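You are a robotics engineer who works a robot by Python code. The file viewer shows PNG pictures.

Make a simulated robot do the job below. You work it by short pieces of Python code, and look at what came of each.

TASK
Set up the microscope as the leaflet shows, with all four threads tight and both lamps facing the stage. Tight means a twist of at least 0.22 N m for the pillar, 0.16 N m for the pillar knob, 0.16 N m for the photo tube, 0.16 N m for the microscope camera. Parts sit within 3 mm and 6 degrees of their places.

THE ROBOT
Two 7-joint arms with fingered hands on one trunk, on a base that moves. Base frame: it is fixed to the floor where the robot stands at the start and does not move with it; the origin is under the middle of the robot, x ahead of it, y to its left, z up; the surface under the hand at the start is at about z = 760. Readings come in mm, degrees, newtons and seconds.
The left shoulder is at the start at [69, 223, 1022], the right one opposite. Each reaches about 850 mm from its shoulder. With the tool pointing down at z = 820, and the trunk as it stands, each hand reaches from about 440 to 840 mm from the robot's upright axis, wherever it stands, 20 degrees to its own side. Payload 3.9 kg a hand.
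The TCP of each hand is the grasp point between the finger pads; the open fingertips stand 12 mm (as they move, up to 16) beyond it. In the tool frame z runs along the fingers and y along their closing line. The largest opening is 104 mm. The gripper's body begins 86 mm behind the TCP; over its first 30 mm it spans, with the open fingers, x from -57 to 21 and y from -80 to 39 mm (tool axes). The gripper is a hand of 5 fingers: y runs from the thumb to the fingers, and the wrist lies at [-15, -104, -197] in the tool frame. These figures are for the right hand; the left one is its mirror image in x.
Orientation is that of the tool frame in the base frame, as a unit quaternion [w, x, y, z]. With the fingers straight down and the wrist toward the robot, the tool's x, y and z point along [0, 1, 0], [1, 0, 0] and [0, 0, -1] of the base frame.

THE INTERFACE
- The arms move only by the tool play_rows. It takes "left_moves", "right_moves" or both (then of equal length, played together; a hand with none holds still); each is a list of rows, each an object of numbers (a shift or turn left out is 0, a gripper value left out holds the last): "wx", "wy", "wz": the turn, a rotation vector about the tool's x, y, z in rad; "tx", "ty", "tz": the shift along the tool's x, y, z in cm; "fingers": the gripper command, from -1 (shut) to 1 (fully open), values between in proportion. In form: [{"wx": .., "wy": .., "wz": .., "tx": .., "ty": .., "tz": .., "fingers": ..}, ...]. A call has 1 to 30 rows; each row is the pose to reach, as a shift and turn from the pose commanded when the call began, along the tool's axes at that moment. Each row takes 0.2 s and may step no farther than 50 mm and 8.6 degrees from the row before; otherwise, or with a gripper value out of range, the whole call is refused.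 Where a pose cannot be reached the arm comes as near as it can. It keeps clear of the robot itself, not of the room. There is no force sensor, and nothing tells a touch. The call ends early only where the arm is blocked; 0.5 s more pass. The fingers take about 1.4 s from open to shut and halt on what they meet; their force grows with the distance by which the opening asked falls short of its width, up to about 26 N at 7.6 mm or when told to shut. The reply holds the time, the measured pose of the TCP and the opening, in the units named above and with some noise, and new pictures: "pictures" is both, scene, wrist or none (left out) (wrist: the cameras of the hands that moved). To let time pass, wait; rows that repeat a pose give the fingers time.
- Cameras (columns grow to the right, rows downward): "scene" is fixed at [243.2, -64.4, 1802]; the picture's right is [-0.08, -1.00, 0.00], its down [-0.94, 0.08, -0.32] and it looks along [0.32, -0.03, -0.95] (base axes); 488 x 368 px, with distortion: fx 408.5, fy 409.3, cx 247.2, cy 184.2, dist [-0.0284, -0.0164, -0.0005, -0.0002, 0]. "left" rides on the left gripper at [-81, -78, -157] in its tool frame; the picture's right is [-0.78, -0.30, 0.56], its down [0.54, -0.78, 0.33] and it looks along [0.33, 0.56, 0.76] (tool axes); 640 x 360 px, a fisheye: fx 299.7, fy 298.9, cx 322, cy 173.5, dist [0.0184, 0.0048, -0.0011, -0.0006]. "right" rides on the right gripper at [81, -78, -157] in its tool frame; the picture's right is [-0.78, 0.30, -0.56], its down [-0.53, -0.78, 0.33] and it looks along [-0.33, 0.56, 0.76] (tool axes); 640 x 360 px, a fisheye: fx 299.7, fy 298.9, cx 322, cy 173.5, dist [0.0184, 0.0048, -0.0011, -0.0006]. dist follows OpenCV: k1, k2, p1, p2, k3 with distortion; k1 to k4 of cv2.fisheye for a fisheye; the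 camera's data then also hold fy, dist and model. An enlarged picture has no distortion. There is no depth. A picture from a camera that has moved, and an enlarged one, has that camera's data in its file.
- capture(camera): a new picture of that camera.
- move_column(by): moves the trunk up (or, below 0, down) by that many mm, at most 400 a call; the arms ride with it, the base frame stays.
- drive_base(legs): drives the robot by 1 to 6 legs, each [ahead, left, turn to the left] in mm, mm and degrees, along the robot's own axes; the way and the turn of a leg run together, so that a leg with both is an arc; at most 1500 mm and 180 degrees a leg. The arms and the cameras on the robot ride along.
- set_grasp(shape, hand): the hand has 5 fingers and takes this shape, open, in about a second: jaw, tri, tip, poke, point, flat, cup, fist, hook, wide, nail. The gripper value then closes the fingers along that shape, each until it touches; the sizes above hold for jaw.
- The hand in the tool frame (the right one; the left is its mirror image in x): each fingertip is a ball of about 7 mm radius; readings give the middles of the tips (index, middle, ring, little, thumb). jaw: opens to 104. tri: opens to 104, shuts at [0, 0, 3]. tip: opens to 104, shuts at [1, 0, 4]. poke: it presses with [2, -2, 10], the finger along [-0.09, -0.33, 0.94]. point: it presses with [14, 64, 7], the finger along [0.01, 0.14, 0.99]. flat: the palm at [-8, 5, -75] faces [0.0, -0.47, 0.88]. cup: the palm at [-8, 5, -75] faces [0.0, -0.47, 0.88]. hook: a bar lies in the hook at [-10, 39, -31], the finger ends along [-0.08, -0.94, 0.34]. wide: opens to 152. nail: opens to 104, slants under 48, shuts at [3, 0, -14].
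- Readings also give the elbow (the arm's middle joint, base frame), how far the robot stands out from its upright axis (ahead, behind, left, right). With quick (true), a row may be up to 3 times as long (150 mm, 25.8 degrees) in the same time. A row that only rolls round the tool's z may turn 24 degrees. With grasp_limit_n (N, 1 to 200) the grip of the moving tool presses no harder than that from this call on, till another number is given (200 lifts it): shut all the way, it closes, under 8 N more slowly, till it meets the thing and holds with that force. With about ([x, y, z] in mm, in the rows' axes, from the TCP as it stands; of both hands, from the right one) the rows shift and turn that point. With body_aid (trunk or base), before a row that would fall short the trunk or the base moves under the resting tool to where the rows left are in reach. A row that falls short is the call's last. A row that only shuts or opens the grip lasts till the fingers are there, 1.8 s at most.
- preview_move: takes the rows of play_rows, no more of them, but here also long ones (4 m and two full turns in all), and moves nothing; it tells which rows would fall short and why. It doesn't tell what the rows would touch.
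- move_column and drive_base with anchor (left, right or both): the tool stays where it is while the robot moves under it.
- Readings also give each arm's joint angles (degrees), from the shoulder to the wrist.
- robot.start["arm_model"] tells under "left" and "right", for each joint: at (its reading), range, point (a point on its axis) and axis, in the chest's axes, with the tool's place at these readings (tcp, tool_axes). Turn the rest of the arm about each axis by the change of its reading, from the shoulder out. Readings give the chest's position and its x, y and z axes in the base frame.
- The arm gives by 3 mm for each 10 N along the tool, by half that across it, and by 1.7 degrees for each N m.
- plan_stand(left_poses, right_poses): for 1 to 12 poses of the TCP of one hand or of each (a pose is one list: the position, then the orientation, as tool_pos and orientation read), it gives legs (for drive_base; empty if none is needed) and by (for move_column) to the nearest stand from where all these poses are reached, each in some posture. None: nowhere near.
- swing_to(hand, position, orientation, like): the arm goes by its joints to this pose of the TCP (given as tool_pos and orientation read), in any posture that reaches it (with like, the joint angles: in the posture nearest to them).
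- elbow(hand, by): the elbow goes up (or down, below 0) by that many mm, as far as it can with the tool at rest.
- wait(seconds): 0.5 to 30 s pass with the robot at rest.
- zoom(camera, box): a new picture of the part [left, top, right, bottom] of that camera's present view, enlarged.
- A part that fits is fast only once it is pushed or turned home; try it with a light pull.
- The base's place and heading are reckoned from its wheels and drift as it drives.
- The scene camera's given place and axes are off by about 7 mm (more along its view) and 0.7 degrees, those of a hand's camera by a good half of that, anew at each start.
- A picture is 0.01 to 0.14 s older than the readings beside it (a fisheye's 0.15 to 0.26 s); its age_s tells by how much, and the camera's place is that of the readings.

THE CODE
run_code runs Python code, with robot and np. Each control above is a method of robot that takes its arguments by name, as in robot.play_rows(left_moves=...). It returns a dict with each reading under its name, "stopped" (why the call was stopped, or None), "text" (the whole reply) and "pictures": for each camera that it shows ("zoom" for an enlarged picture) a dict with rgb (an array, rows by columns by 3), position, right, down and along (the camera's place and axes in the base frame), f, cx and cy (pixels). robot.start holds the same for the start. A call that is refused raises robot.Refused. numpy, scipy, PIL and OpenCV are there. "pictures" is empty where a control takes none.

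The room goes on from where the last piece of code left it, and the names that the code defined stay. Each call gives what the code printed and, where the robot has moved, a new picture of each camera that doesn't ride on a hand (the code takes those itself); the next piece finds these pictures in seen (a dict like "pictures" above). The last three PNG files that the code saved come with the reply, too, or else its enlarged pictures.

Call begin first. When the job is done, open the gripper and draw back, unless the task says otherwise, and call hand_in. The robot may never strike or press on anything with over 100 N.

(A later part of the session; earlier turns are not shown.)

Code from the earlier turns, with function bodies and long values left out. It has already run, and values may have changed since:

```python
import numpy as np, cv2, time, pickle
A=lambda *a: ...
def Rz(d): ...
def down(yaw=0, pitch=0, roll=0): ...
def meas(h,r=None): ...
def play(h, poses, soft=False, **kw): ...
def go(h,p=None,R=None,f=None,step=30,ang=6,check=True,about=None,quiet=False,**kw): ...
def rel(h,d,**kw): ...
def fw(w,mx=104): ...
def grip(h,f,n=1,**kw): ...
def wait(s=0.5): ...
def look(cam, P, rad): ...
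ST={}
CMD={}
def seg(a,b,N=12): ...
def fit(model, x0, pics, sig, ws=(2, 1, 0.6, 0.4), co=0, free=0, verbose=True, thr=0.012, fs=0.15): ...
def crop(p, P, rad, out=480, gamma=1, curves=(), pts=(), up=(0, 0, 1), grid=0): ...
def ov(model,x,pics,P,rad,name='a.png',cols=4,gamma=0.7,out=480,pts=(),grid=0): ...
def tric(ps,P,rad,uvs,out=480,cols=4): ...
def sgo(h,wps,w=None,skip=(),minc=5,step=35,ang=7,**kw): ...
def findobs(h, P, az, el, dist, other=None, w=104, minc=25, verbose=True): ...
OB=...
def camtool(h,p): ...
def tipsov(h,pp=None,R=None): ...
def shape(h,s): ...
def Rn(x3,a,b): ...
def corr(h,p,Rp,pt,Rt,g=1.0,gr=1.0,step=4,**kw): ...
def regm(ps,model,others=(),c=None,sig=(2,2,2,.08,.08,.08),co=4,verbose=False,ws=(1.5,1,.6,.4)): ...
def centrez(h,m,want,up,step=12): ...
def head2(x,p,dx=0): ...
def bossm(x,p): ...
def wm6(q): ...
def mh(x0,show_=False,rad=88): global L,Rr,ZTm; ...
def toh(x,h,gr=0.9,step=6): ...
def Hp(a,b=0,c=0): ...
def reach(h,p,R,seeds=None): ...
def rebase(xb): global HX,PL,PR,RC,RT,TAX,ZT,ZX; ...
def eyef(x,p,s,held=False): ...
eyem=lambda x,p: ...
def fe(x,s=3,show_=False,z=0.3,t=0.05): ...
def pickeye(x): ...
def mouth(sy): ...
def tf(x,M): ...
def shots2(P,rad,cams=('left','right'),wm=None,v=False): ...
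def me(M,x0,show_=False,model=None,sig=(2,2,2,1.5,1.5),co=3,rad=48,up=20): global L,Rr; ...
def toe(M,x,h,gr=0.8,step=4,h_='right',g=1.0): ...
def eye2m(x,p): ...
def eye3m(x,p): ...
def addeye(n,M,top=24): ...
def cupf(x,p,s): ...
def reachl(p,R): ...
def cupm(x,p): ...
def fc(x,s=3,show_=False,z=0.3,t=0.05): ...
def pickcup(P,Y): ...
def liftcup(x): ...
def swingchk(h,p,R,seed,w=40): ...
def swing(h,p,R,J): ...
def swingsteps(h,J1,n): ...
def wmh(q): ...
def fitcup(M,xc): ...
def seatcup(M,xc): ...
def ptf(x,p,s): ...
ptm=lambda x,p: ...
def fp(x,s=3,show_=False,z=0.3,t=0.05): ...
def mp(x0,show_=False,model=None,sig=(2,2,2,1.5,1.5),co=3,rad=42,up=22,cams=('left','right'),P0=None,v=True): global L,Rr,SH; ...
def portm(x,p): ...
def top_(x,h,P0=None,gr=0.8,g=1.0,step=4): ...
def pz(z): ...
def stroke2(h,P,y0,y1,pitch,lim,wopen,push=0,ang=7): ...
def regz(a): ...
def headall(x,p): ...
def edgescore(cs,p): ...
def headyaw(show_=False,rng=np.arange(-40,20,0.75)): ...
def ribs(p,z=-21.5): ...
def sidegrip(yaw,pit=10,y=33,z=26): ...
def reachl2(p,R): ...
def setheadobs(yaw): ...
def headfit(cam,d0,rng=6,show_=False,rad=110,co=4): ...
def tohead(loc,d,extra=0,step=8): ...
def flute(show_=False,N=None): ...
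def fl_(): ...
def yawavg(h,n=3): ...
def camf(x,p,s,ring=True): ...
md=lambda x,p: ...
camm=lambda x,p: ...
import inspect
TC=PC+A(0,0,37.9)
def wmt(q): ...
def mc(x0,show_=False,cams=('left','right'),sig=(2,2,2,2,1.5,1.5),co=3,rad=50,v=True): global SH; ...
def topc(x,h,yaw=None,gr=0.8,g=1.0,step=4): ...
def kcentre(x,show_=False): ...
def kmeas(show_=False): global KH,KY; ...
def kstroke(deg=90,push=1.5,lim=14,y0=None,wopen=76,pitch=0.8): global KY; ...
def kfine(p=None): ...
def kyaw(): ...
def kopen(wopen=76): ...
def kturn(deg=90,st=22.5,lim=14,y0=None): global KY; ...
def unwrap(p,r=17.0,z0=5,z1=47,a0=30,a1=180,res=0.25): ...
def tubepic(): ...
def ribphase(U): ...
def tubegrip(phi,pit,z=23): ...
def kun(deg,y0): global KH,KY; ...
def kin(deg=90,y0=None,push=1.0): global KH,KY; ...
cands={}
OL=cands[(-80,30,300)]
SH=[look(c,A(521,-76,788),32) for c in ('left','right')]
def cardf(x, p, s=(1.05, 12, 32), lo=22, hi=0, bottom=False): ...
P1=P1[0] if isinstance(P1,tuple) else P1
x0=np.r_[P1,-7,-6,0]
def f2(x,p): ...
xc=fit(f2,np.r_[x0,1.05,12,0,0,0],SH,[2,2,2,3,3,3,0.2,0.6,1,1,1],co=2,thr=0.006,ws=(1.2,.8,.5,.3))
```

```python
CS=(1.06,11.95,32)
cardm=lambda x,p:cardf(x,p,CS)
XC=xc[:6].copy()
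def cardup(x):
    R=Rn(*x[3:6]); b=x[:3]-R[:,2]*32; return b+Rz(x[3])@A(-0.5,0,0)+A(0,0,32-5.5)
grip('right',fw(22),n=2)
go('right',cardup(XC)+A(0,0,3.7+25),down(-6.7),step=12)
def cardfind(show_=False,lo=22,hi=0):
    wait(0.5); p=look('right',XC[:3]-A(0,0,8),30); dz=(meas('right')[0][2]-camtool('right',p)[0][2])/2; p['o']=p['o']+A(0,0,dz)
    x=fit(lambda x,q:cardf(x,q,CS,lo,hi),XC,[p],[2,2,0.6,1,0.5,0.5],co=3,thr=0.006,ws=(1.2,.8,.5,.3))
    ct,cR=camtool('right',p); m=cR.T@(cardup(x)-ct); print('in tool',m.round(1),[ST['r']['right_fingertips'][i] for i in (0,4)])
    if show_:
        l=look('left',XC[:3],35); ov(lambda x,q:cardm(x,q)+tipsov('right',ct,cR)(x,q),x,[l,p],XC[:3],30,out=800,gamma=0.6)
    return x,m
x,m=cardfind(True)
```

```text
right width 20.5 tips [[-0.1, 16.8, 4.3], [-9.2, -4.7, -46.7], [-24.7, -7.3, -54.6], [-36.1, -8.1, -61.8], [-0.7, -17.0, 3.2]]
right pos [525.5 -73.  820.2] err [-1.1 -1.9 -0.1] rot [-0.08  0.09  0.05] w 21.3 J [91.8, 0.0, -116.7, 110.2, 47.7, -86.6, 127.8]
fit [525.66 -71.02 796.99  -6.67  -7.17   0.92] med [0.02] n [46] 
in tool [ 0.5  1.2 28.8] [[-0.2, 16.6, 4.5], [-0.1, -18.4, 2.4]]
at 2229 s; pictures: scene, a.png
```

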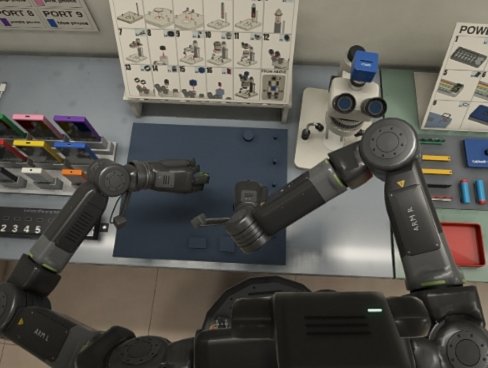

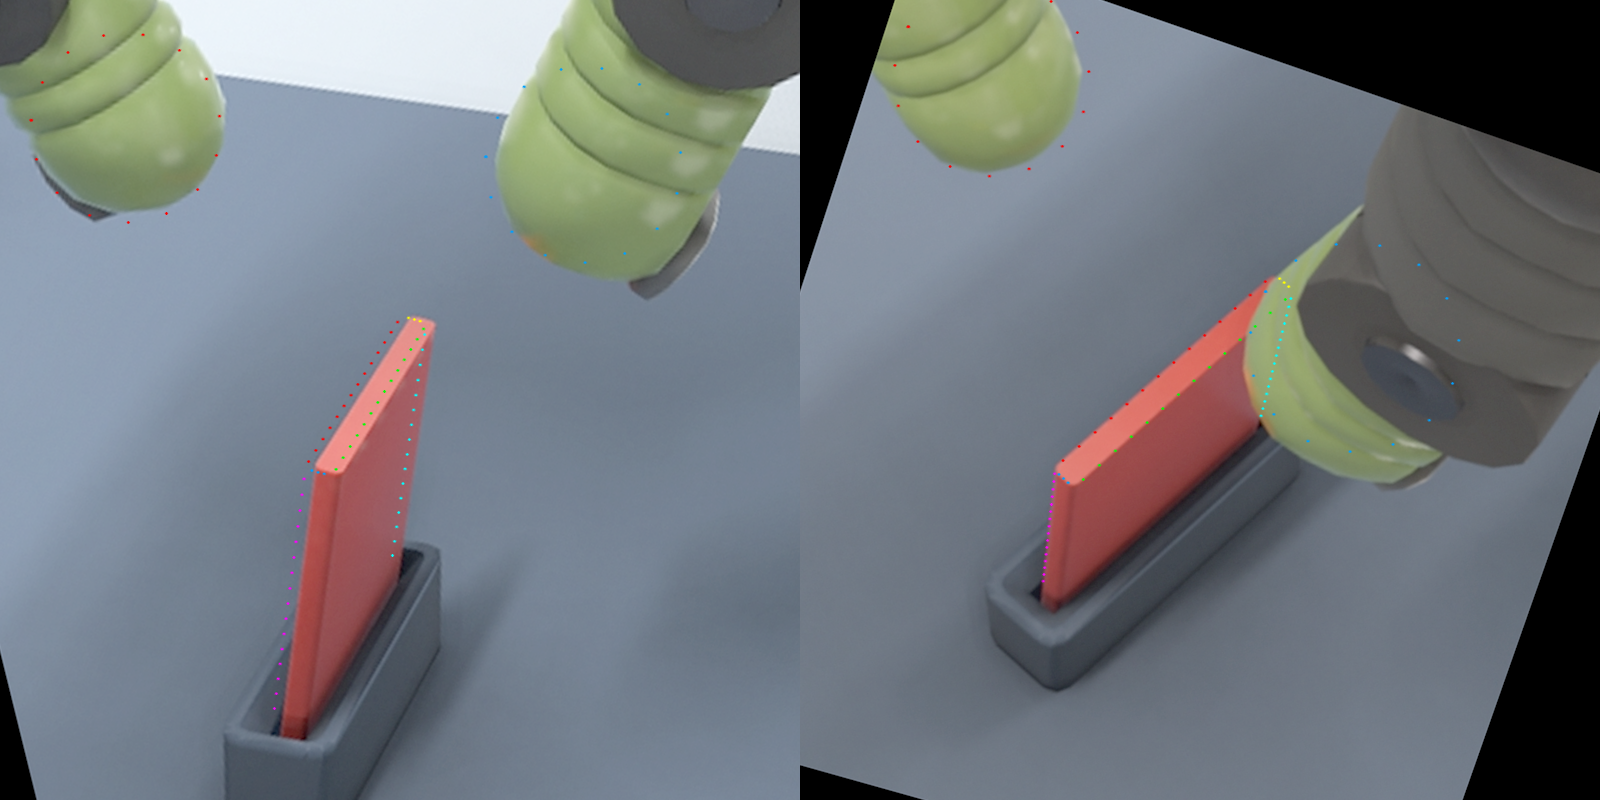

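```python
XC=x.copy()
centrez('right',m,(0.3,0,3.7),0,step=7)
x,m=cardfind(True)
```

```text
right pos [527.9 -71.1 796.1] err [ 0.1 -0.1  0.9] rot [0.   0.   0.21] w 21.3 J [86.3, 0.5, -116.6, 107.6, 42.9, -87.3, 126.3]
fit [524.93 -73.27 797.04  -6.6   -7.12   0.94] med [0.04] n [66] 
in tool [-0.5  0.4  4.7] [[-0.2, 16.6, 4.5], [-0.1, -18.4, 2.4]]
at 2231 s; pictures: scene, a.png
```

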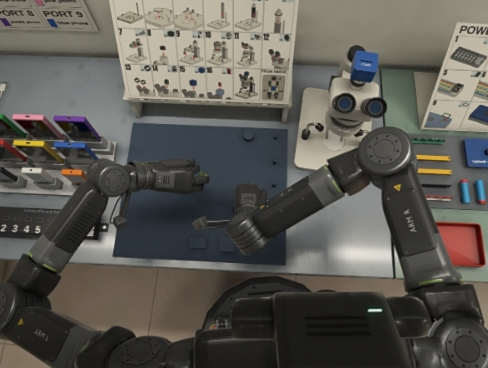

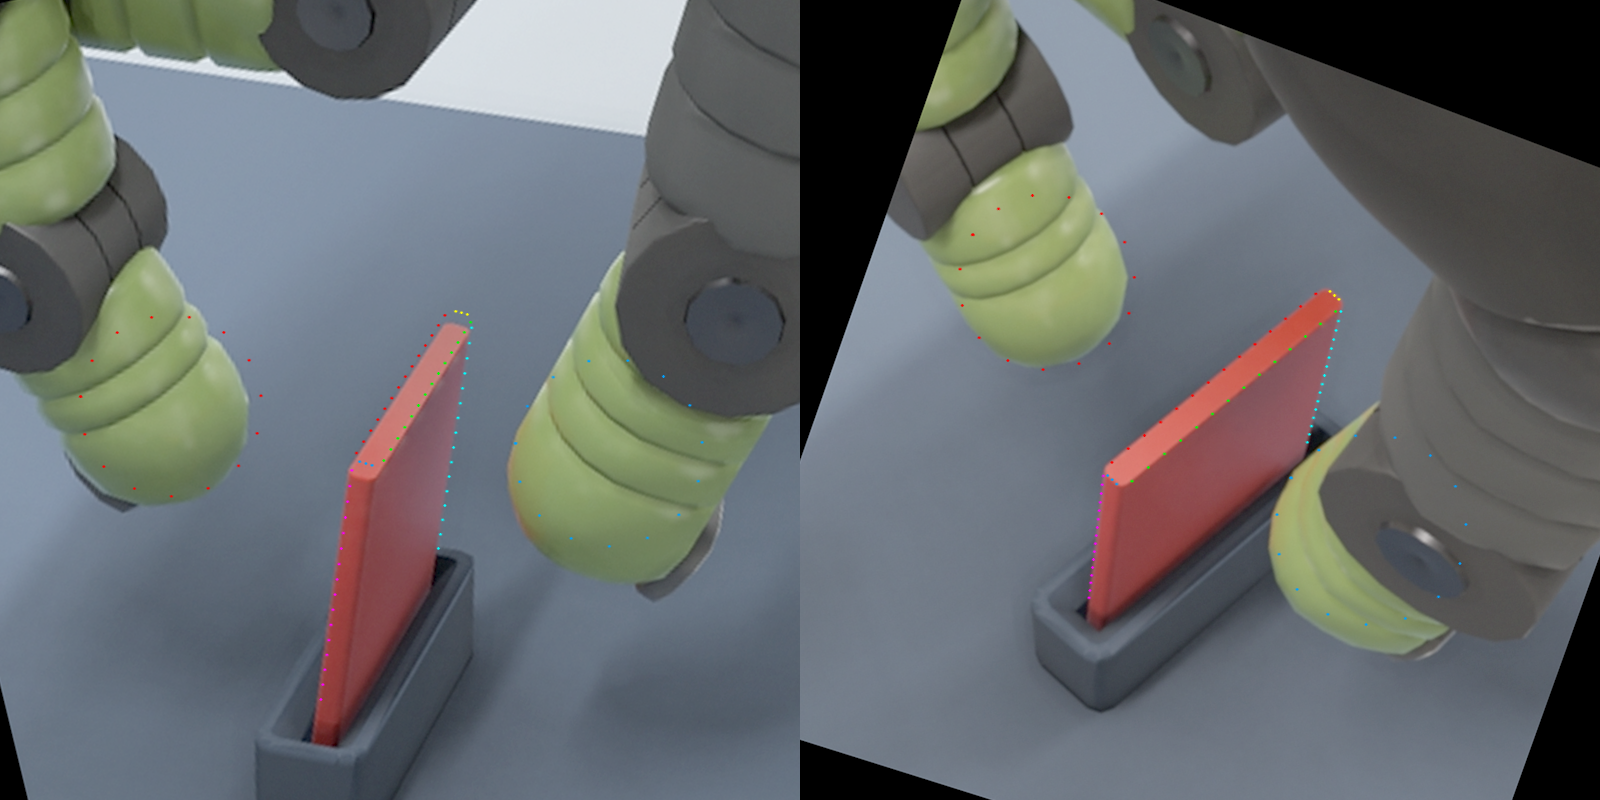

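```python
XC=x.copy()
centrez('right',m,(0.2,0,3.7),0,step=3)
x,m=cardfind(False)
c,C=CMD['right']
play('right',[(c,C,fw(a)) for a in (17,14,11,8,5)],grasp_limit_n=10)
grip('right',-1,n=3,grasp_limit_n=10)
wait(0.5)
SH=[look(c_,XC[:3]-A(0,0,8),35) for c_ in ('left','right')]
x0=np.r_[cardup(x)+A(0,0,5.5),-6.7,0,0]
xc=fit(lambda x,p:cardf(np.r_[x[:3]+(x[6:9] if p['cam']=='left' else 0),x[3:6]],p,CS),np.r_[x0,0,0,0],SH,[2,2,1,3,4,2,1,1,1],co=2,thr=0.006,ws=(1.6,1.2,.8,.5,.3))
ov(lambda x,p:cardf(np.r_[x[:3]+(x[6:9] if p['cam']=='left' else 0),x[3:6]],p,CS),xc,SH,XC[:3]-A(0,0,8),32,out=800,gamma=0.6)
```

```text
right pos [527.8 -72.7 795. ] err [-0.3 -1.   0.8] rot [0.   0.   0.21] w 21.3 J [86.3, 0.8, -116.8, 107.6, 42.7, -87.1, 126.2]
fit [523.36 -71.28 796.79  -6.47  -7.15   0.89] med [0.04] n [66] 
in tool [ 1.1 -0.6  2.9] [[-0.2, 16.6, 4.5], [-0.1, -18.4, 2.4]]
right width 0.0 tips [[1.6, 4.2, 4.4], [-9.0, -3.8, -53.4], [-25.1, -6.4, -60.1], [-36.3, -6.4, -66.1], [1.1, -7.8, 3.2]]
fit [527.43 -72.02 797.14  -5.02   0.72   0.03   1.41  -0.14   0.71] med [0.05, 0.04] n [47, 39]
at 2236 s; pictures: scene, a.png
```

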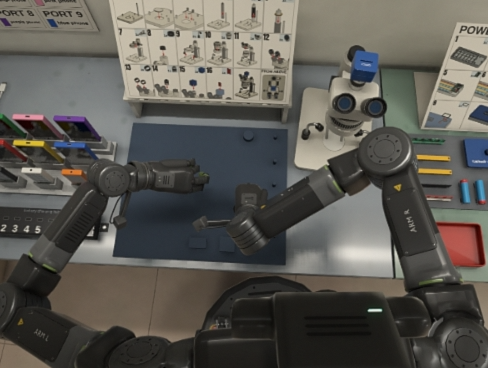

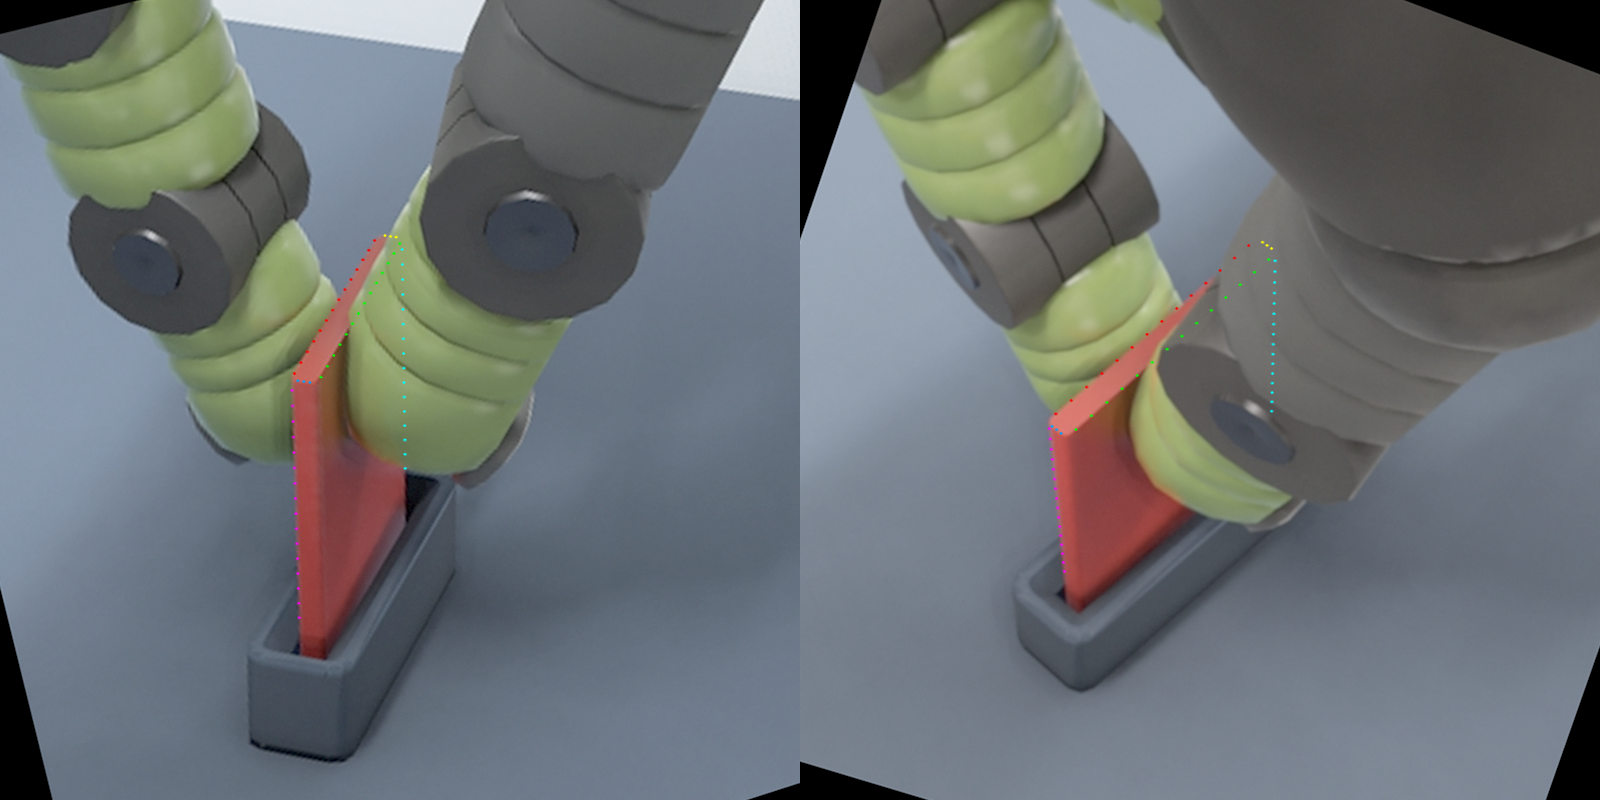

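```python
rel('right',A(0,0,14),step=3); rel('right',A(0,0,16),step=8)
wait(0.5); Pc=xc[:3]+A(0,0,30)
SH=[look(c_,Pc-A(0,0,14),35) for c_ in ('left','right')]
fm=lambda x,p:cardf(np.r_[x[:3]+(x[7:10] if p['cam']=='left' else 0),x[3:6]],p,(CS[0],CS[1],x[6]),lo=31,bottom=True)
xd=fit(fm,np.r_[Pc,xc[3:6],32,1.4,0,0.7],SH,[2,2,1,3,4,2,0.7,1,1,1],co=2,thr=0.006,ws=(1.6,1.2,.8,.5,.3))
ov(fm,xd,SH,Pc-A(0,0,14),30,out=800,gamma=0.6)
print(ST['r']['right_fingertips'])
```

```text
right pos [528.4 -71.5 810.3] err [0.3 0.2 2.1] rot [0.01 0.16 0.21] w 0.0 J [87.5, 1.2, -115.2, 108.9, 44.1, -88.2, 125.5]
right pos [529.5 -72.5 824.5] err [ 1.4 -0.8  0.3] rot [0.   0.   0.05] w 0.0 J [88.9, 1.9, -113.4, 110.2, 45.7, -89.3, 124.7]
fit [528.49 -71.96 827.02  -0.31   3.5    0.4   32.17   1.91   0.12   0.71] med [0.15, 0.09] n [37, 40] 
[[3.6, 4.9, 4.2], [-8.6, -1.4, -57.9], [-24.9, -4.0, -66.3], [-36.9, -5.1, -70.8], [1.3, -6.4, 1.5]]
at 2239 s; pictures: scene, a.png
```

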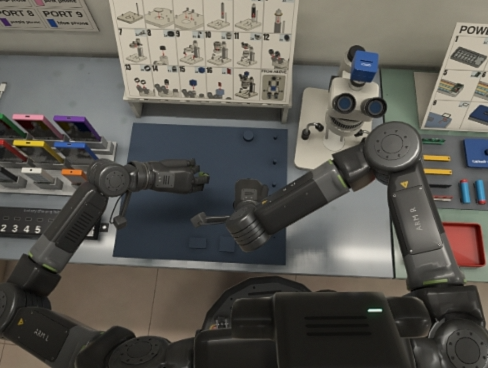

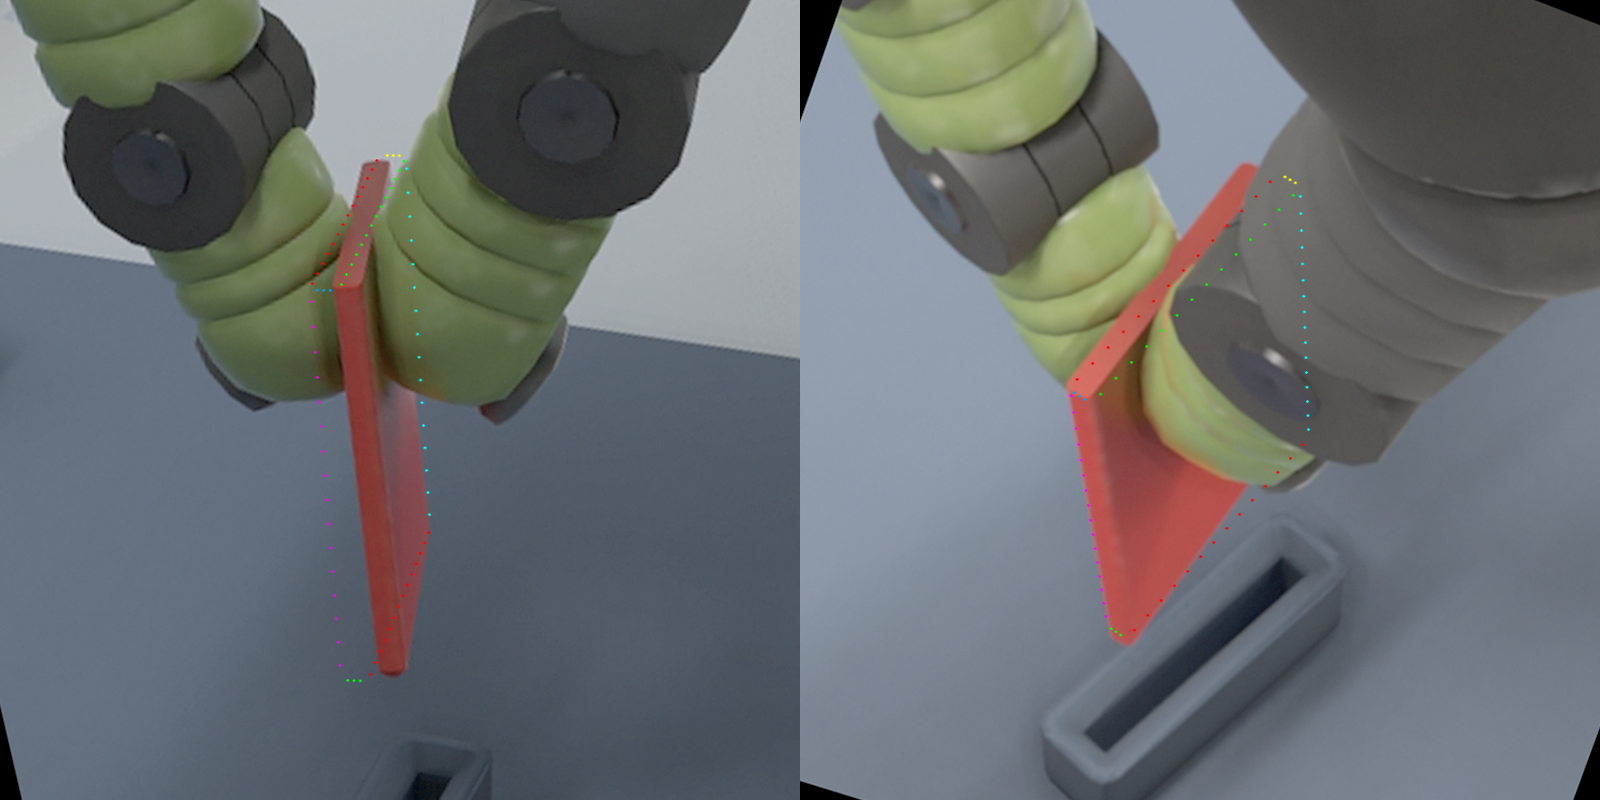

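```python
def cardfit(x0,Pc,show_=False,d0=(1.5,0,0.7),sig=(2,2,1,3,3,2,0.3,1,1,1),co=2):
    global SH
    wait(0.5); SH=[look(c_,Pc-A(0,0,14),35) for c_ in ('left','right')]
    x=fit(fm,np.r_[x0[:6],32,d0],SH,sig,co=co,thr=0.006,ws=(1.6,1.2,.8,.5,.3))
    if show_: ov(fm,x,SH,Pc-A(0,0,14),30,out=800,gamma=0.6)
    return x
xd=cardfit(A(528,-72,827,6,6,0.4),Pc)
wait(3); xd=cardfit(xd,Pc,d0=xd[7:]); print(ST['r']['right_fingertips'])
wait(5); xd=cardfit(xd,Pc,True,d0=xd[7:]); print(ST['r']['right_fingertips'])
```

```text
fit [529.81 -71.57 827.08   6.77   5.83  -0.79  31.85   0.22  -0.35   0.51] med [0.04, 0.07] n [77, 66] 
fit [529.95 -71.29 826.84   3.79   5.14  -1.27  31.88   0.18  -0.51   0.43] med [0.05, 0.03] n [73, 54] 
[[2.6, 6.6, 4.2], [-8.6, -1.4, -57.9], [-24.9, -4.0, -66.3], [-36.9, -5.1, -70.8], [2.7, -5.8, 2.9]]
fit [530.   -71.36 826.72   3.69   5.12  -1.3   31.9    0.18  -0.68   0.45] med [0.06, 0.03] n [74, 54] 
[[2.6, 6.6, 4.2], [-8.6, -1.4, -57.9], [-24.9, -4.0, -66.3], [-36.9, -5.1, -70.8], [2.7, -5.8, 2.9]]
at 2248 s; pictures: scene, a.png
```

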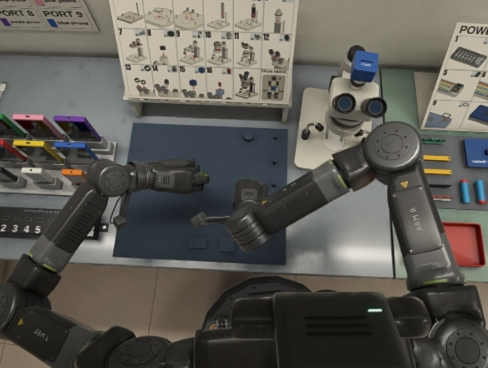

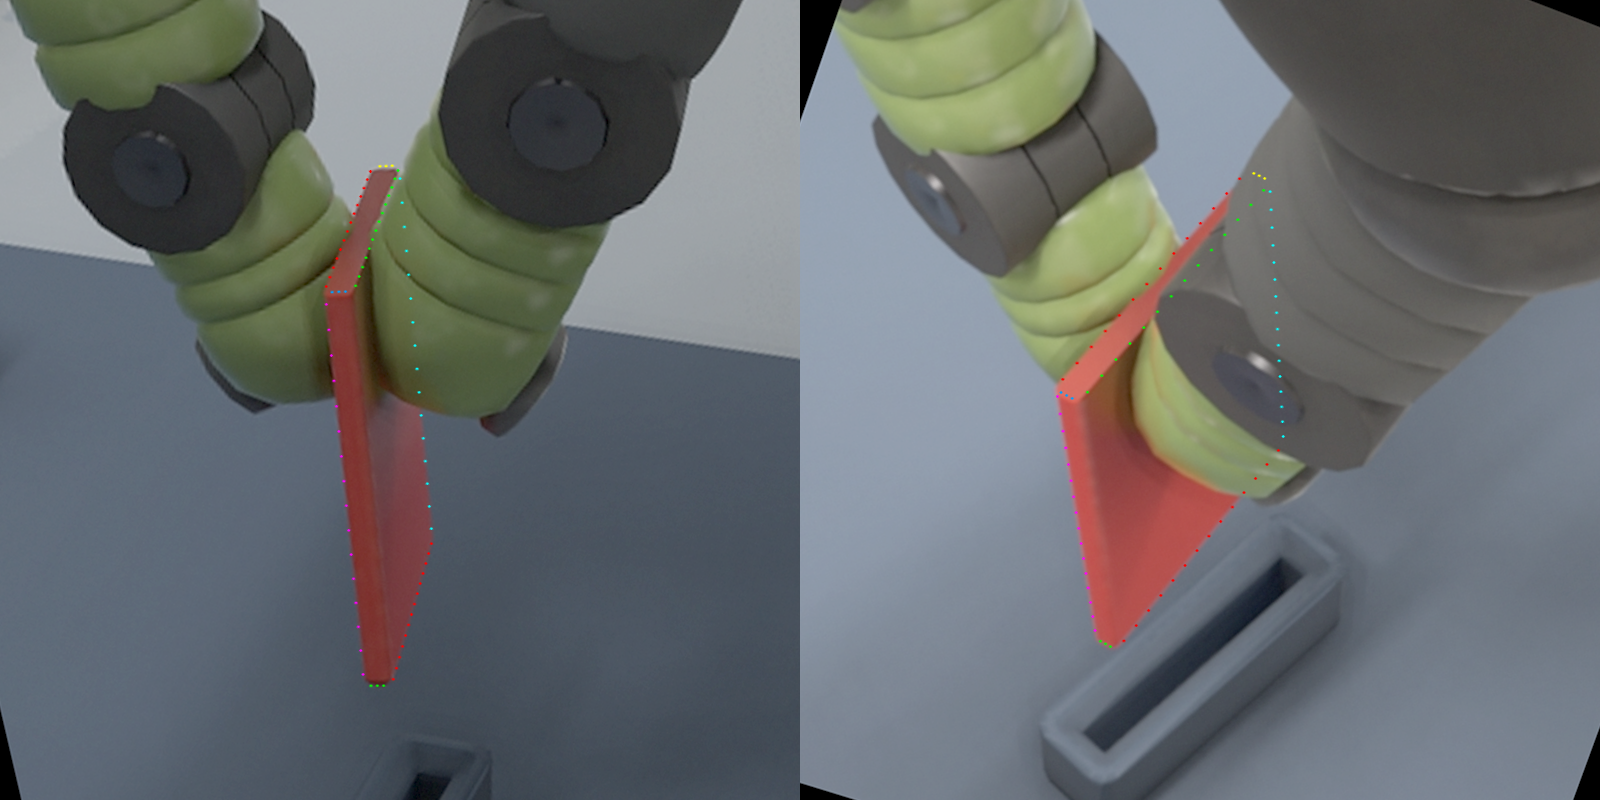

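```python
c,C=CMD['right']; Rk=Rn(*xd[3:6]); CT_p=C.T@(xd[:3]-Rk[:,2]*32-c); CT_R=C.T@Rk; print(CT_p,CT_R)
del OB['card']
KYF=-14.9; SL=TC+A(0,0,47.6)
def handfor(pb,Rk): 
    R=Rk@CT_R.T; return pb-R@CT_p,R
HP=handfor(SL+A(0,0,22),Rz(KYF)); print(HP[0])
r=sgo('right',[(A(535,-110,980),down(-7)),(A(600,-220,1140),down(-10)),(A(690,-320,1170),HP[1]),HP],w=4)
print(ST['r']['right_fingertips'])
cands={}
for az in (-100,-90,-80):
    for el in (18,28):
        for d in (250,320):
            o=findobs('left',SL,az,el,d,w=38,verbose=True)
            if o is not None: cands[(az,el,d)]=o; print('   ',az,el,d)
```

```text
[ 0.981  -1.1107 29.3652] [[ 0.1809  0.9834 -0.012 ]
 [ 0.9796 -0.1791  0.0913]
 [ 0.0876 -0.0283 -0.9958]]
[ 728.5652 -337.8774 1158.1537]
clearance (39.6, 'kcam', 40, 16, 17) other arm 74
right pos [ 728.4 -338.5 1160. ] err [-0.2 -0.6  1.8] rot [-0.21  0.06  0.08] w 0.1 J [117.7, 36.6, -92.6, 91.0, 68.6, -94.0, 75.5]
[[2.6, 6.6, 4.2], [-8.6, -1.4, -57.9], [-24.9, -4.0, -66.3], [-36.9, -5.1, -70.8], [3.1, -6.0, 2.2]]
no observer pose
no observer pose
no observer pose
obs [ 832. -181. 1117.] ((26.0, 'leaflet', 39), 148, array([ 89.,   1., -49.,  21., 114., -63.,  -8.]), (170, 60)) 1
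    -100 28 320
obs [ 708. -228. 1042.] ((30.0, 'head', 10), 110, array([ 77.,   2., -53.,  36., 120., -76.,  -8.]), (50, -90)) 12
    -90 18 250
obs [ 733. -161. 1061.] ((62.0, 'leaflet', 39), 147, array([ 83.,   4., -52.,  27., 120., -85., -26.]), (50, -90)) 24
    -90 18 320
obs [ 726. -218. 1060.] ((51.2, 'head', 10), 96, array([ 88.,  -4., -54.,  21., 112., -84., -17.]), (50, -90)) 15
    -90 28 250
obs [ 726. -156. 1092.] ((83.9, 'leaflet', 39), 135, array([ 88.,   5., -54.,  30., 114., -88., -13.]), (50, -90)) 17
    -90 28 320
obs [ 778. -225. 1064.] ((61.1, 'leaflet', 36), 111, array([ 84.,  -1., -49.,  34., 106., -69., -49.]), (50, -90)) 48
    -80 18 250
obs [ 766. -160. 1085.] ((88.6, 'leaflet', 36), 145, array([ 82.,  10., -49.,  47., 108., -72., -44.]), (50, -90)) 53
    -80 18 320
obs [ 772. -219. 1079.] ((66.2, 'kcam', 3), 84, array([ 91.,  -5., -52.,  25., 101., -75., -44.]), (50, -90)) 41
    -80 28 250
obs [ 762. -158. 1112.] ((101.3, 'leaflet', 36), 122, array([ 90.,   7., -52.,  40., 103., -79., -37.]), (50, -90)) 49
    -80 28 320
at 2252 s; pictures: scene
```

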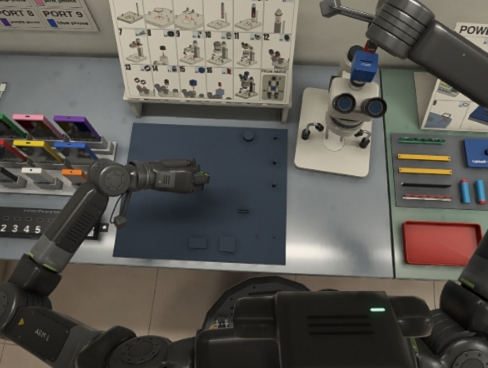

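```python
OL=cands[(-90,28,320)]
r=sgo('left',[(A(630,10,960),CMD['left'][1]),(A(690,-90,1060),OL[1]),OL],w=38)
print(ST['r']['left_joint angles'],ST['r']['left_elbow'])
KXF=np.r_[TC+A(0,0,-0.2),KYF,0,0]
def cardb(x,p,lo=31,hi=0,bottom=True):
    R=Rn(*x[3:6]); return cardf(np.r_[SL+x[:3]+R[:,2]*32,x[3:6]],p,CS,lo=lo,hi=hi,bottom=bottom)
wait(0.5); SH=[look(c_,SL+A(0,0,10),55) for c_ in ('left','right')]
ov(lambda x,p:camm(KXF,p)+cardb(x,p),A(0,0,22,KYF,0,0),SH,SL+A(0,0,10),55,out=800,gamma=0.6)
```

```text
clearance (83.9, 'leaflet', 39, 20, 21) other arm 135
left pos [ 727.9 -156.2 1092.1] err [ 1.9 -0.5 -0.3] rot [ 0.16 -0.14 -0.09] w 38.6 J [87.9, 5.5, -53.0, 31.6, 113.0, -88.1, -12.0]
[87.9, 5.5, -53.0, 31.6, 113.0, -88.1, -12.0] [508.5, 109.6, 1147.0]
at 2258 s; pictures: scene, a.png
```

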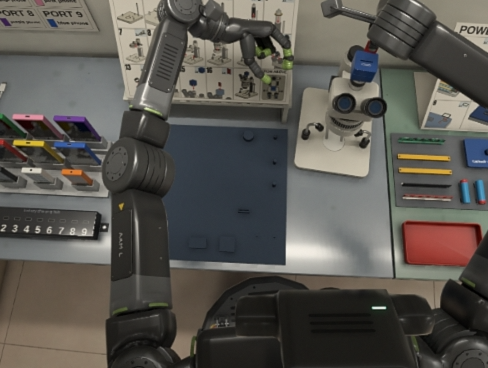

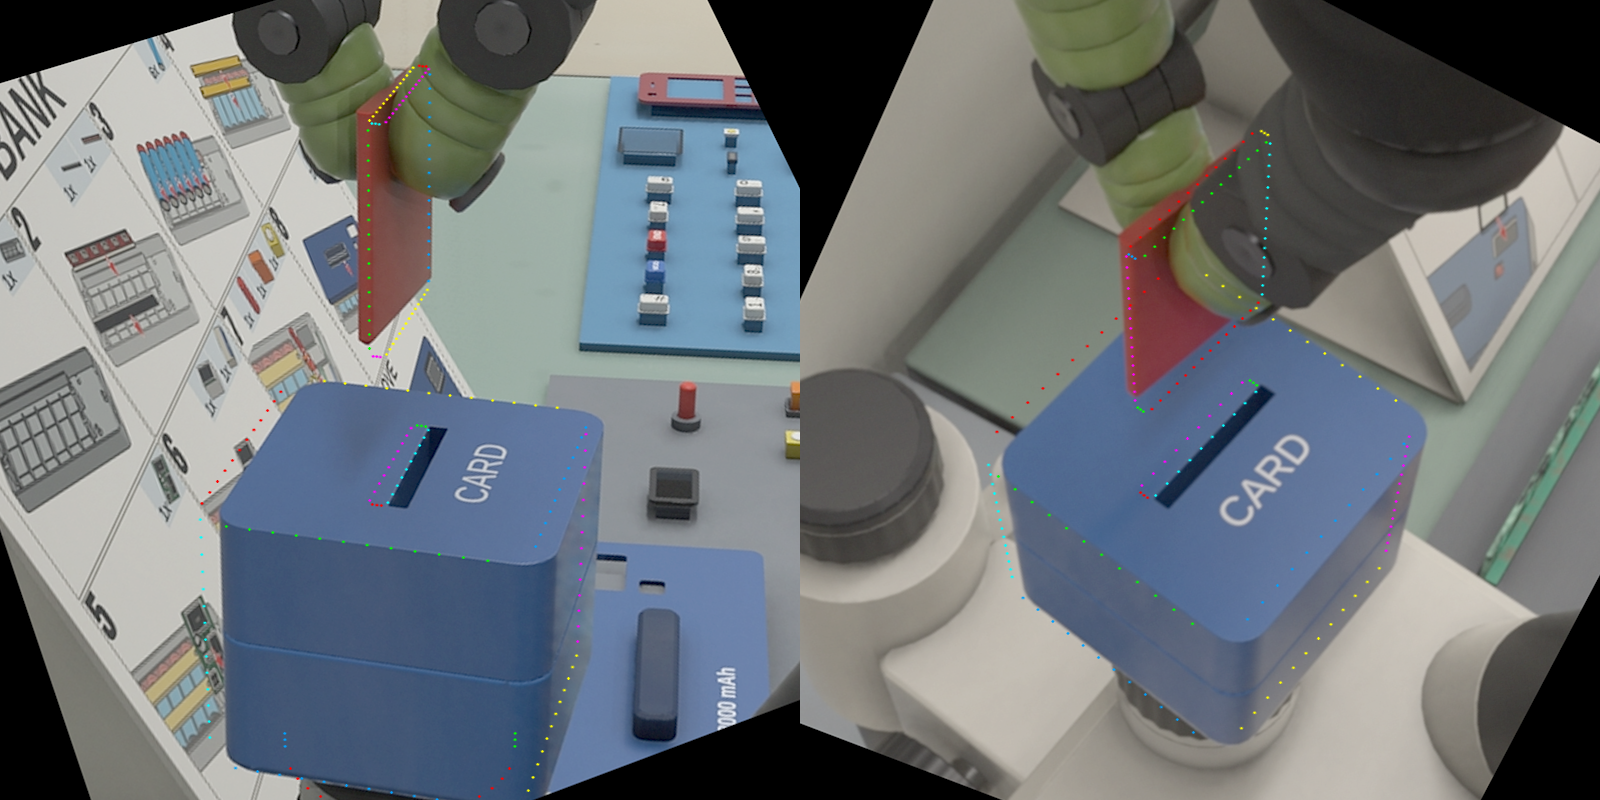

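```python
def redpic(p):
    q={k:v for k,v in p.items() if k in ('o','R','cam','f','cx','cy','rgb','fy','K','model','dist','pin')} ; q=dict(p)
    for k in list(q):
        if k not in ('rgb',) and isinstance(q[k],np.ndarray) and q[k].ndim>=2 and q[k].shape[0]>50: del q[k]
    im=p['rgb'].astype(float); r=np.clip((im[...,0]-np.maximum(im[...,1],im[...,2]))/(im.sum(2)/3+15),0,0.5)*2*255
    q['rgb']=np.repeat(r[...,None],3,2).astype(np.uint8); return q
print([(k,getattr(v,'shape',None)) for k,v in SH[0].items()])
def cardsil(x,p,zlo=0.0):
    # x: bottom centre relative to slot mouth
    R=Rn(*x[3:6]); c=SL+A(x[:3]); T=lambda v:c+np.asarray(v,float)@R.T; t,w,h=CS; e=0.15
    sx,sy=-1,1; cs=[]; z0=zlo+1.0
    cs+=[seg(T((-sx*(t-e*.3),sy*(w-e),z0)),T((-sx*(t-e*.3),sy*(w-e),h-1)),24)]
    if p['cam']=='left' and z0<11: cs+=[seg(T((sx*(t-e*.3),-sy*(w-e),z0)),T((sx*(t-e*.3),-sy*(w-e),12)),12)]
    if zlo==0:
        cs+=[seg(T((sx*t,-w+1 if p['cam']=='left' else -w+7,0)),T((sx*t,w-1,0)),18),seg(T((-t*.45,sy*w,0)),T((t*.45,sy*w,0)),4)]
    cs+=[seg(T((-sx*t,-5,h)),T((-sx*t,w-1,h)),14)]
    return cs
def slotshots(h,show_=False):
    global SH
    wait(0.5); SH=[]
    for c_ in ('left','right'):
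        a=look(c_,SL+A(0,0,-6),48); b=look(c_,SL+A(0,0,h/2+14),h/2+24)
        xr=regm([a],lambda q:camm(KXF,q),others=[b],c=SL,sig=(3,3,3,.2,.2,.3),co=4,ws=(1.5,1,.6,.4),verbose=show_); SH.append(b); ST['cube_'+c_]=a
        if show_: print(c_,xr.round(2))
    return SH
def mcard(x0,show_=False,sig=(1.5,1.5,1.5,2,1.5,1.5),co=2,zlo=0):
    slotshots(max(x0[2],0),show_); RP=[redpic(p) for p in SH]
    x=fit(lambda x,p:cardsil(x,p,zlo),x0,RP,sig,co=co,thr=0.02,ws=(1.6,1.0,.6,.4,.3),verbose=True)
    Rs=Rz(KYF); d=Rs.T@x[:3]; tl=Rs.T@Rn(*x[3:6])[:,2]
    print('   in slot axes: across %.2f along %.2f height %.2f  yaw %.2f  lean across %.2f along %.2f'%(d[0],d[1],d[2],x[3]-KYF,np.degrees(tl[0]),np.degrees(tl[1])))
    h=max(x[2],0)
    if show_: ov(lambda x,p:camm(KXF,p)[:8]+cardsil(x,p,zlo),x,SH,SL+A(0,0,h/2+12),h/2+23,out=800,gamma=0.6)
    return x
x=mcard(A(3,1,24,KYF-3,0,0),True,co=3)
```

```text
[('position', (3,)), ('right', (3,)), ('down', (3,)), ('along', (3,)), ('f', None), ('cx', None), ('cy', None), ('age_s', None), ('rgb', (640, 640, 3)), ('cam', None), ('Rg', (3, 3)), ('og', (3,)), ('R', (3, 3)), ('o', (3,))]
fit [-0.04 -0.06 -0.02 -0.03 -0.12  0.17] med [0.06] n [137] 
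left [-2.46  0.81  0.17 -0.06 -0.39  0.45]
fit [-0.07  0.07  0.14 -0.   -0.1   0.2 ] med [0.07] n [119] 
right [-2.55  0.08 -0.02 -0.02 -0.34  0.57]
fit [  3.27  -0.54  23.81 -20.32  -0.29   0.41] med [0.06, 0.05] n [69, 58] 
   in slot axes: across 3.30 along 0.32 height 23.81  yaw -5.42  lean across -0.38 along 0.32
at 2259 s; pictures: scene, a.png
```

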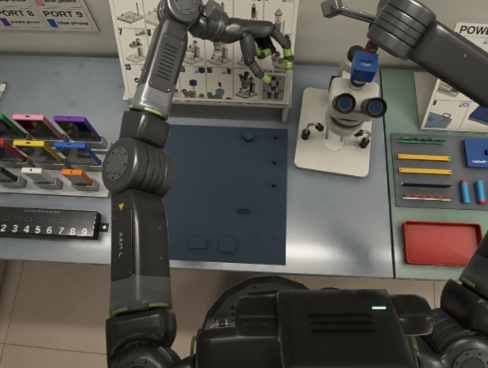

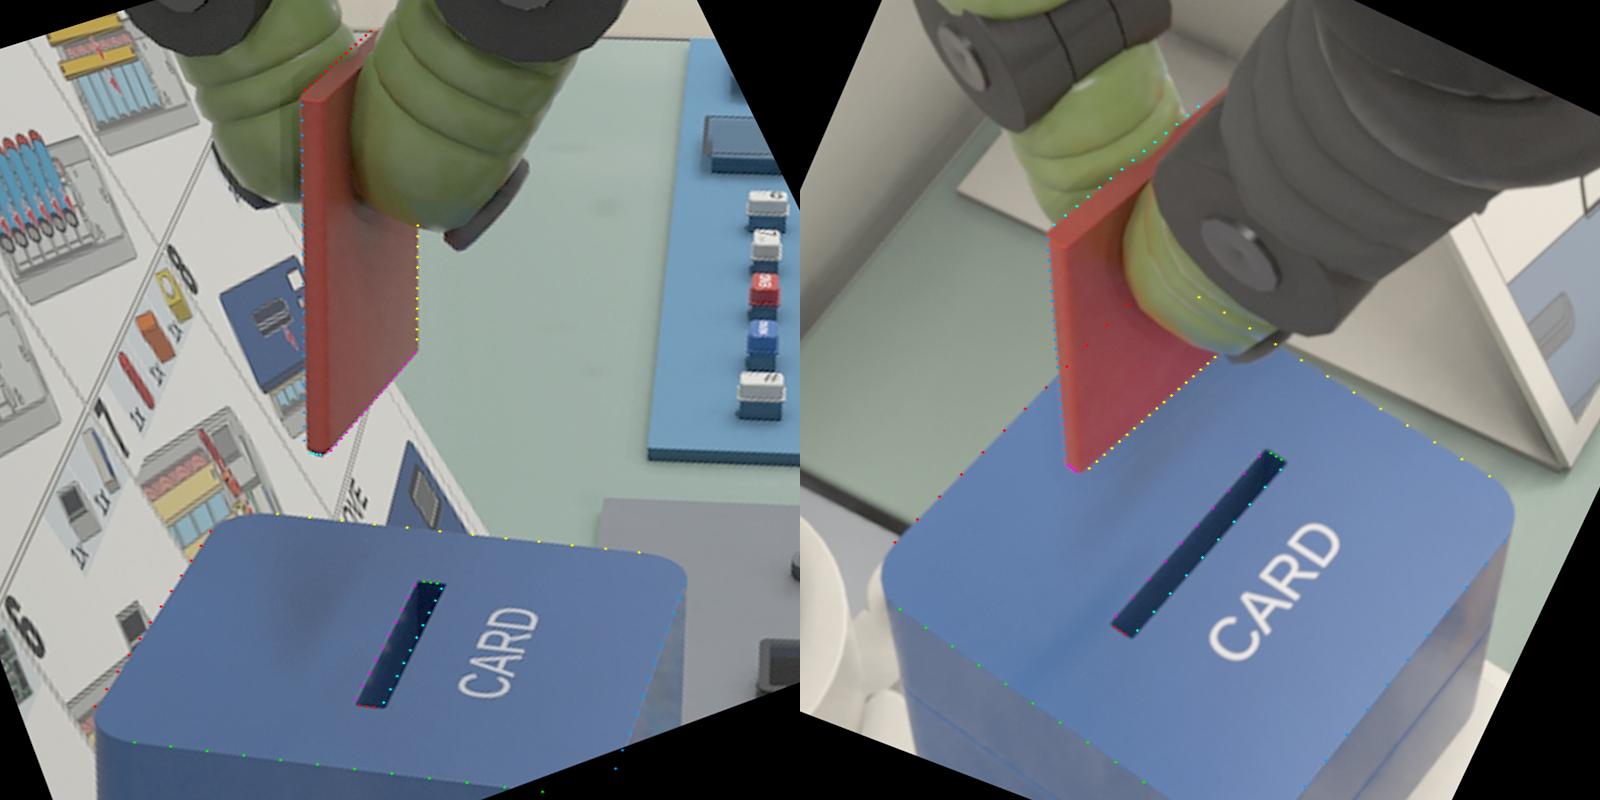

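```python
def tocard(x,h,g=1.0,gr=1.0,step=4,Rt=None,off=(0,0)):
    Rt=Rz(KYF) if Rt is None else Rt; o=Rz(KYF)@A(off[0],off[1],0)
    corr('right',SL+x[:3],Rn(*x[3:6]),SL+A(x[0]*(1-g)+o[0]*g,x[1]*(1-g)+o[1]*g,h),Rt,gr=gr,step=step)
    return A(o[0],o[1],h,KYF,0,0)
x0=tocard(x,6,step=5); x=mcard(x0,False)
x0=tocard(x,3,g=0.9,gr=0.8,step=2); x=mcard(x0,True)
```

```text
right pos [ 725.3 -338.7 1139.6] err [-0.1 -0.7 -0.8] rot [-0.04 -0.04  0.15] w 0.1 J [115.6, 39.9, -91.9, 95.4, 68.0, -90.2, 73.2]
fit [ -1.77   0.7    3.94 -14.03   0.02  -0.16] med [0.08, 0.02] n [70, 58] 
   in slot axes: across -1.90 along 0.22 height 3.94  yaw 0.87  lean across 0.06 along -0.16
right pos [ 726.6 -339.5 1139.5] err [-0.4 -1.   0.1] rot [0.2  0.03 0.28] w 0.1 J [115.5, 39.6, -92.0, 94.8, 68.0, -90.3, 73.4]
fit [-0.02 -0.02  0.02 -0.03 -0.11  0.16] med [0.07] n [124] 
left [-2.42  0.81 -0.01 -0.06 -0.38  0.4 ]
fit [-0.04  0.05  0.12 -0.02 -0.09  0.16] med [0.08] n [100] 
right [-2.81 -0.46  0.24 -0.05 -0.28  0.56]
fit [  0.07   0.3    3.61 -14.66   0.1   -0.16] med [0.07, 0.02] n [69, 58] 
   in slot axes: across -0.01 along 0.31 height 3.61  yaw 0.24  lean across 0.13 along -0.13
at 2262 s; pictures: scene, a.png
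```

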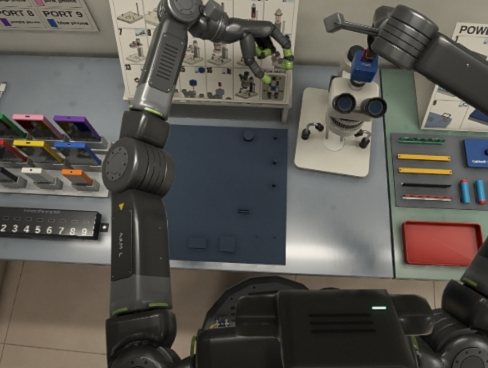

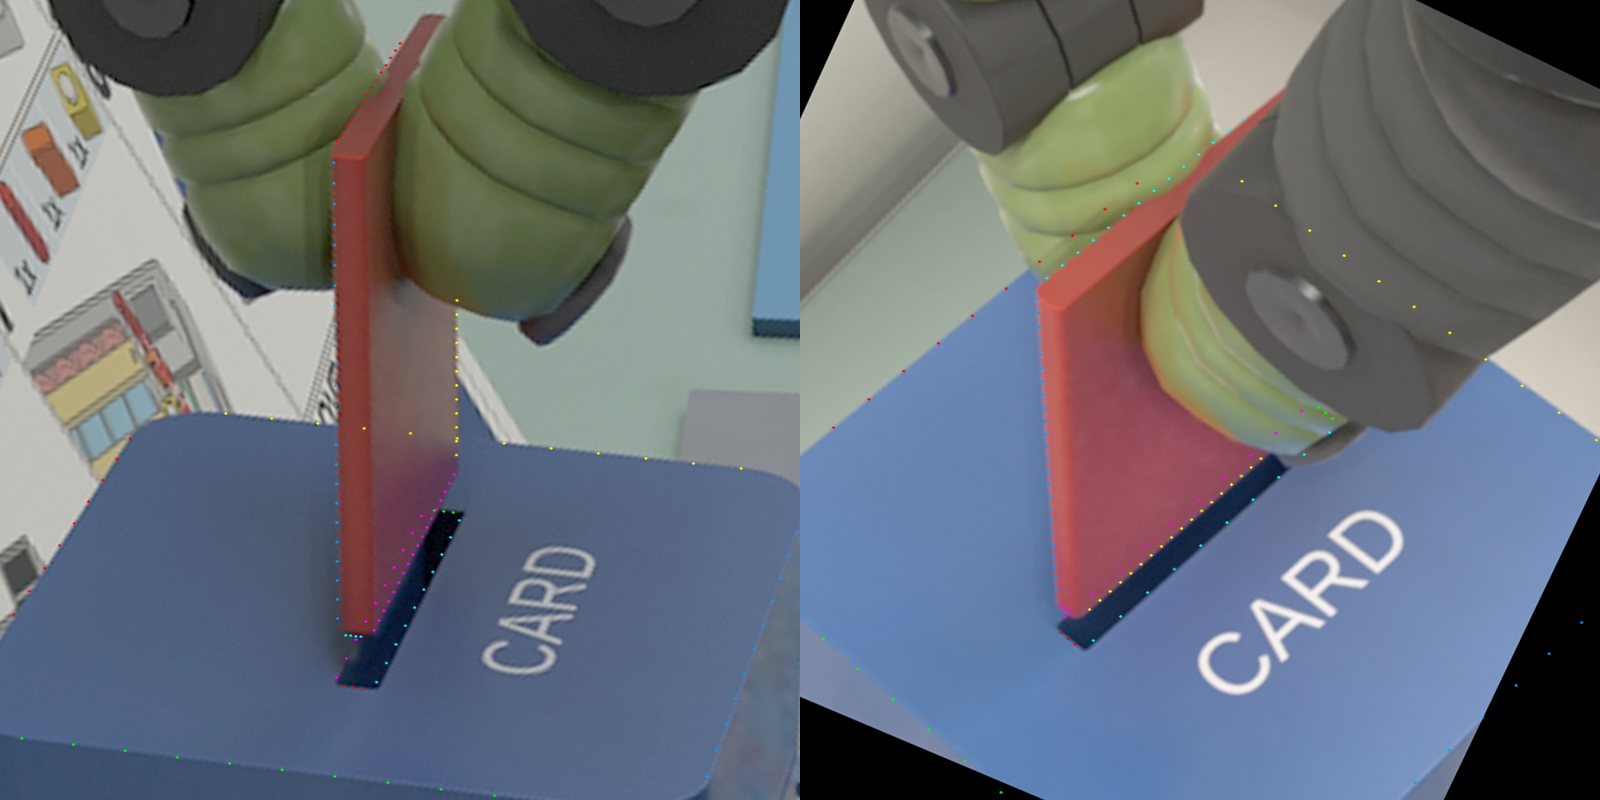

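```python
for k in range(5):
    x0=tocard(x,1.3,g=0.8,gr=0.4,step=1.2); x=mcard(x0,False,sig=(1,1,1,1.5,1,1),co=1)
    d=Rz(KYF).T@x[:3]
    if abs(d[0])<0.3 and abs(d[1])<0.35 and d[2]<2.2: break
print(k,d)
if abs(d[0])<0.3 and abs(d[1])<0.35:
    rel('right',A(-x[0]*0.5,-x[1]*0.5,-(x[2]+1.8)),step=0.7)
    x=mcard(A(0,0,-1,KYF,0,0),True,sig=(1,1,1.5,1.5,1.5,1.5),zlo=2.5,co=2)
print(ST['r']['right_fingertips'])
```

```text
right pos [ 726.  -338.9 1138.2] err [-0.9 -0.2  1.1] rot [-0.03  0.12 -0.21] w 0.1 J [115.4, 39.3, -92.2, 95.0, 67.6, -90.7, 74.0]
fit [ -0.6    0.19   0.98 -14.98   0.05   0.11] med [0.07, 0.04] n [70, 58] 
   in slot axes: across -0.62 along 0.03 height 0.98  yaw -0.08  lean across 0.02 along 0.12
right pos [ 726.1 -339.1 1138.1] err [-1.3 -0.2  0.7] rot [-0.17  0.07 -0.18] w 0.1 J [115.4, 39.4, -92.3, 95.0, 67.6, -90.8, 73.9]
fit [ -0.57   0.08   1.01 -15.24   0.03   0.09] med [0.07, 0.03] n [70, 58] 
   in slot axes: across -0.57 along -0.07 height 1.01  yaw -0.34  lean across 0.01 along 0.09
right pos [ 726.7 -338.6 1138. ] err [-1.1  0.4  0.3] rot [-0.33  0.27 -0.39] w 0.1 J [115.4, 39.2, -92.2, 94.6, 67.6, -90.7, 73.7]
fit [  0.92   0.2    1.55 -15.81   0.1    0.08] med [0.09, 0.02] n [69, 58] 
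   in slot axes: across 0.83 along 0.43 height 1.55  yaw -0.91  lean across 0.07 along 0.10
right pos [ 726.3 -339.9 1137.7] err [-0.8 -0.7  0.2] rot [ 0.28  0.37 -0.16] w 0.1 J [115.2, 39.8, -91.9, 95.0, 67.8, -90.2, 73.4]
fit [  0.1   -0.07   1.2  -15.27   0.09  -0.34] med [0.08, 0.02] n [69, 58] 
   in slot axes: across 0.11 along -0.04 height 1.20  yaw -0.37  lean across 0.18 along -0.30
3 [ 0.1104 -0.042   1.202 ]
right pos [ 727.4 -341.2 1135. ] err [ 0.4 -2.   0.5] rot [ 0.25  0.21 -0.15] w 0.1 J [114.9, 39.7, -92.0, 94.9, 67.6, -90.0, 73.5]
fit [-0.05 -0.04 -0.02 -0.05 -0.11  0.14] med [0.08] n [122] 
left [-2.39  1.43  0.21 -0.11 -0.33  0.38]
fit [-0.06  0.06  0.15 -0.02 -0.08  0.17] med [0.08] n [94] 
right [-3.5  -0.13  0.06 -0.05 -0.25  0.52]
fit [  0.33  -0.21  -0.61 -14.9    0.85  -1.18] med [0.1, 0.04] n [47, 36] 
   in slot axes: across 0.38 along -0.12 height -0.61  yaw -0.00  lean across 1.13 along -0.92
[[2.6, 6.6, 4.2], [-8.6, -1.4, -57.9], [-24.9, -4.0, -66.3], [-36.9, -5.1, -70.8], [1.7, -5.0, 3.3]]
at 2268 s; pictures: scene, a.png
```

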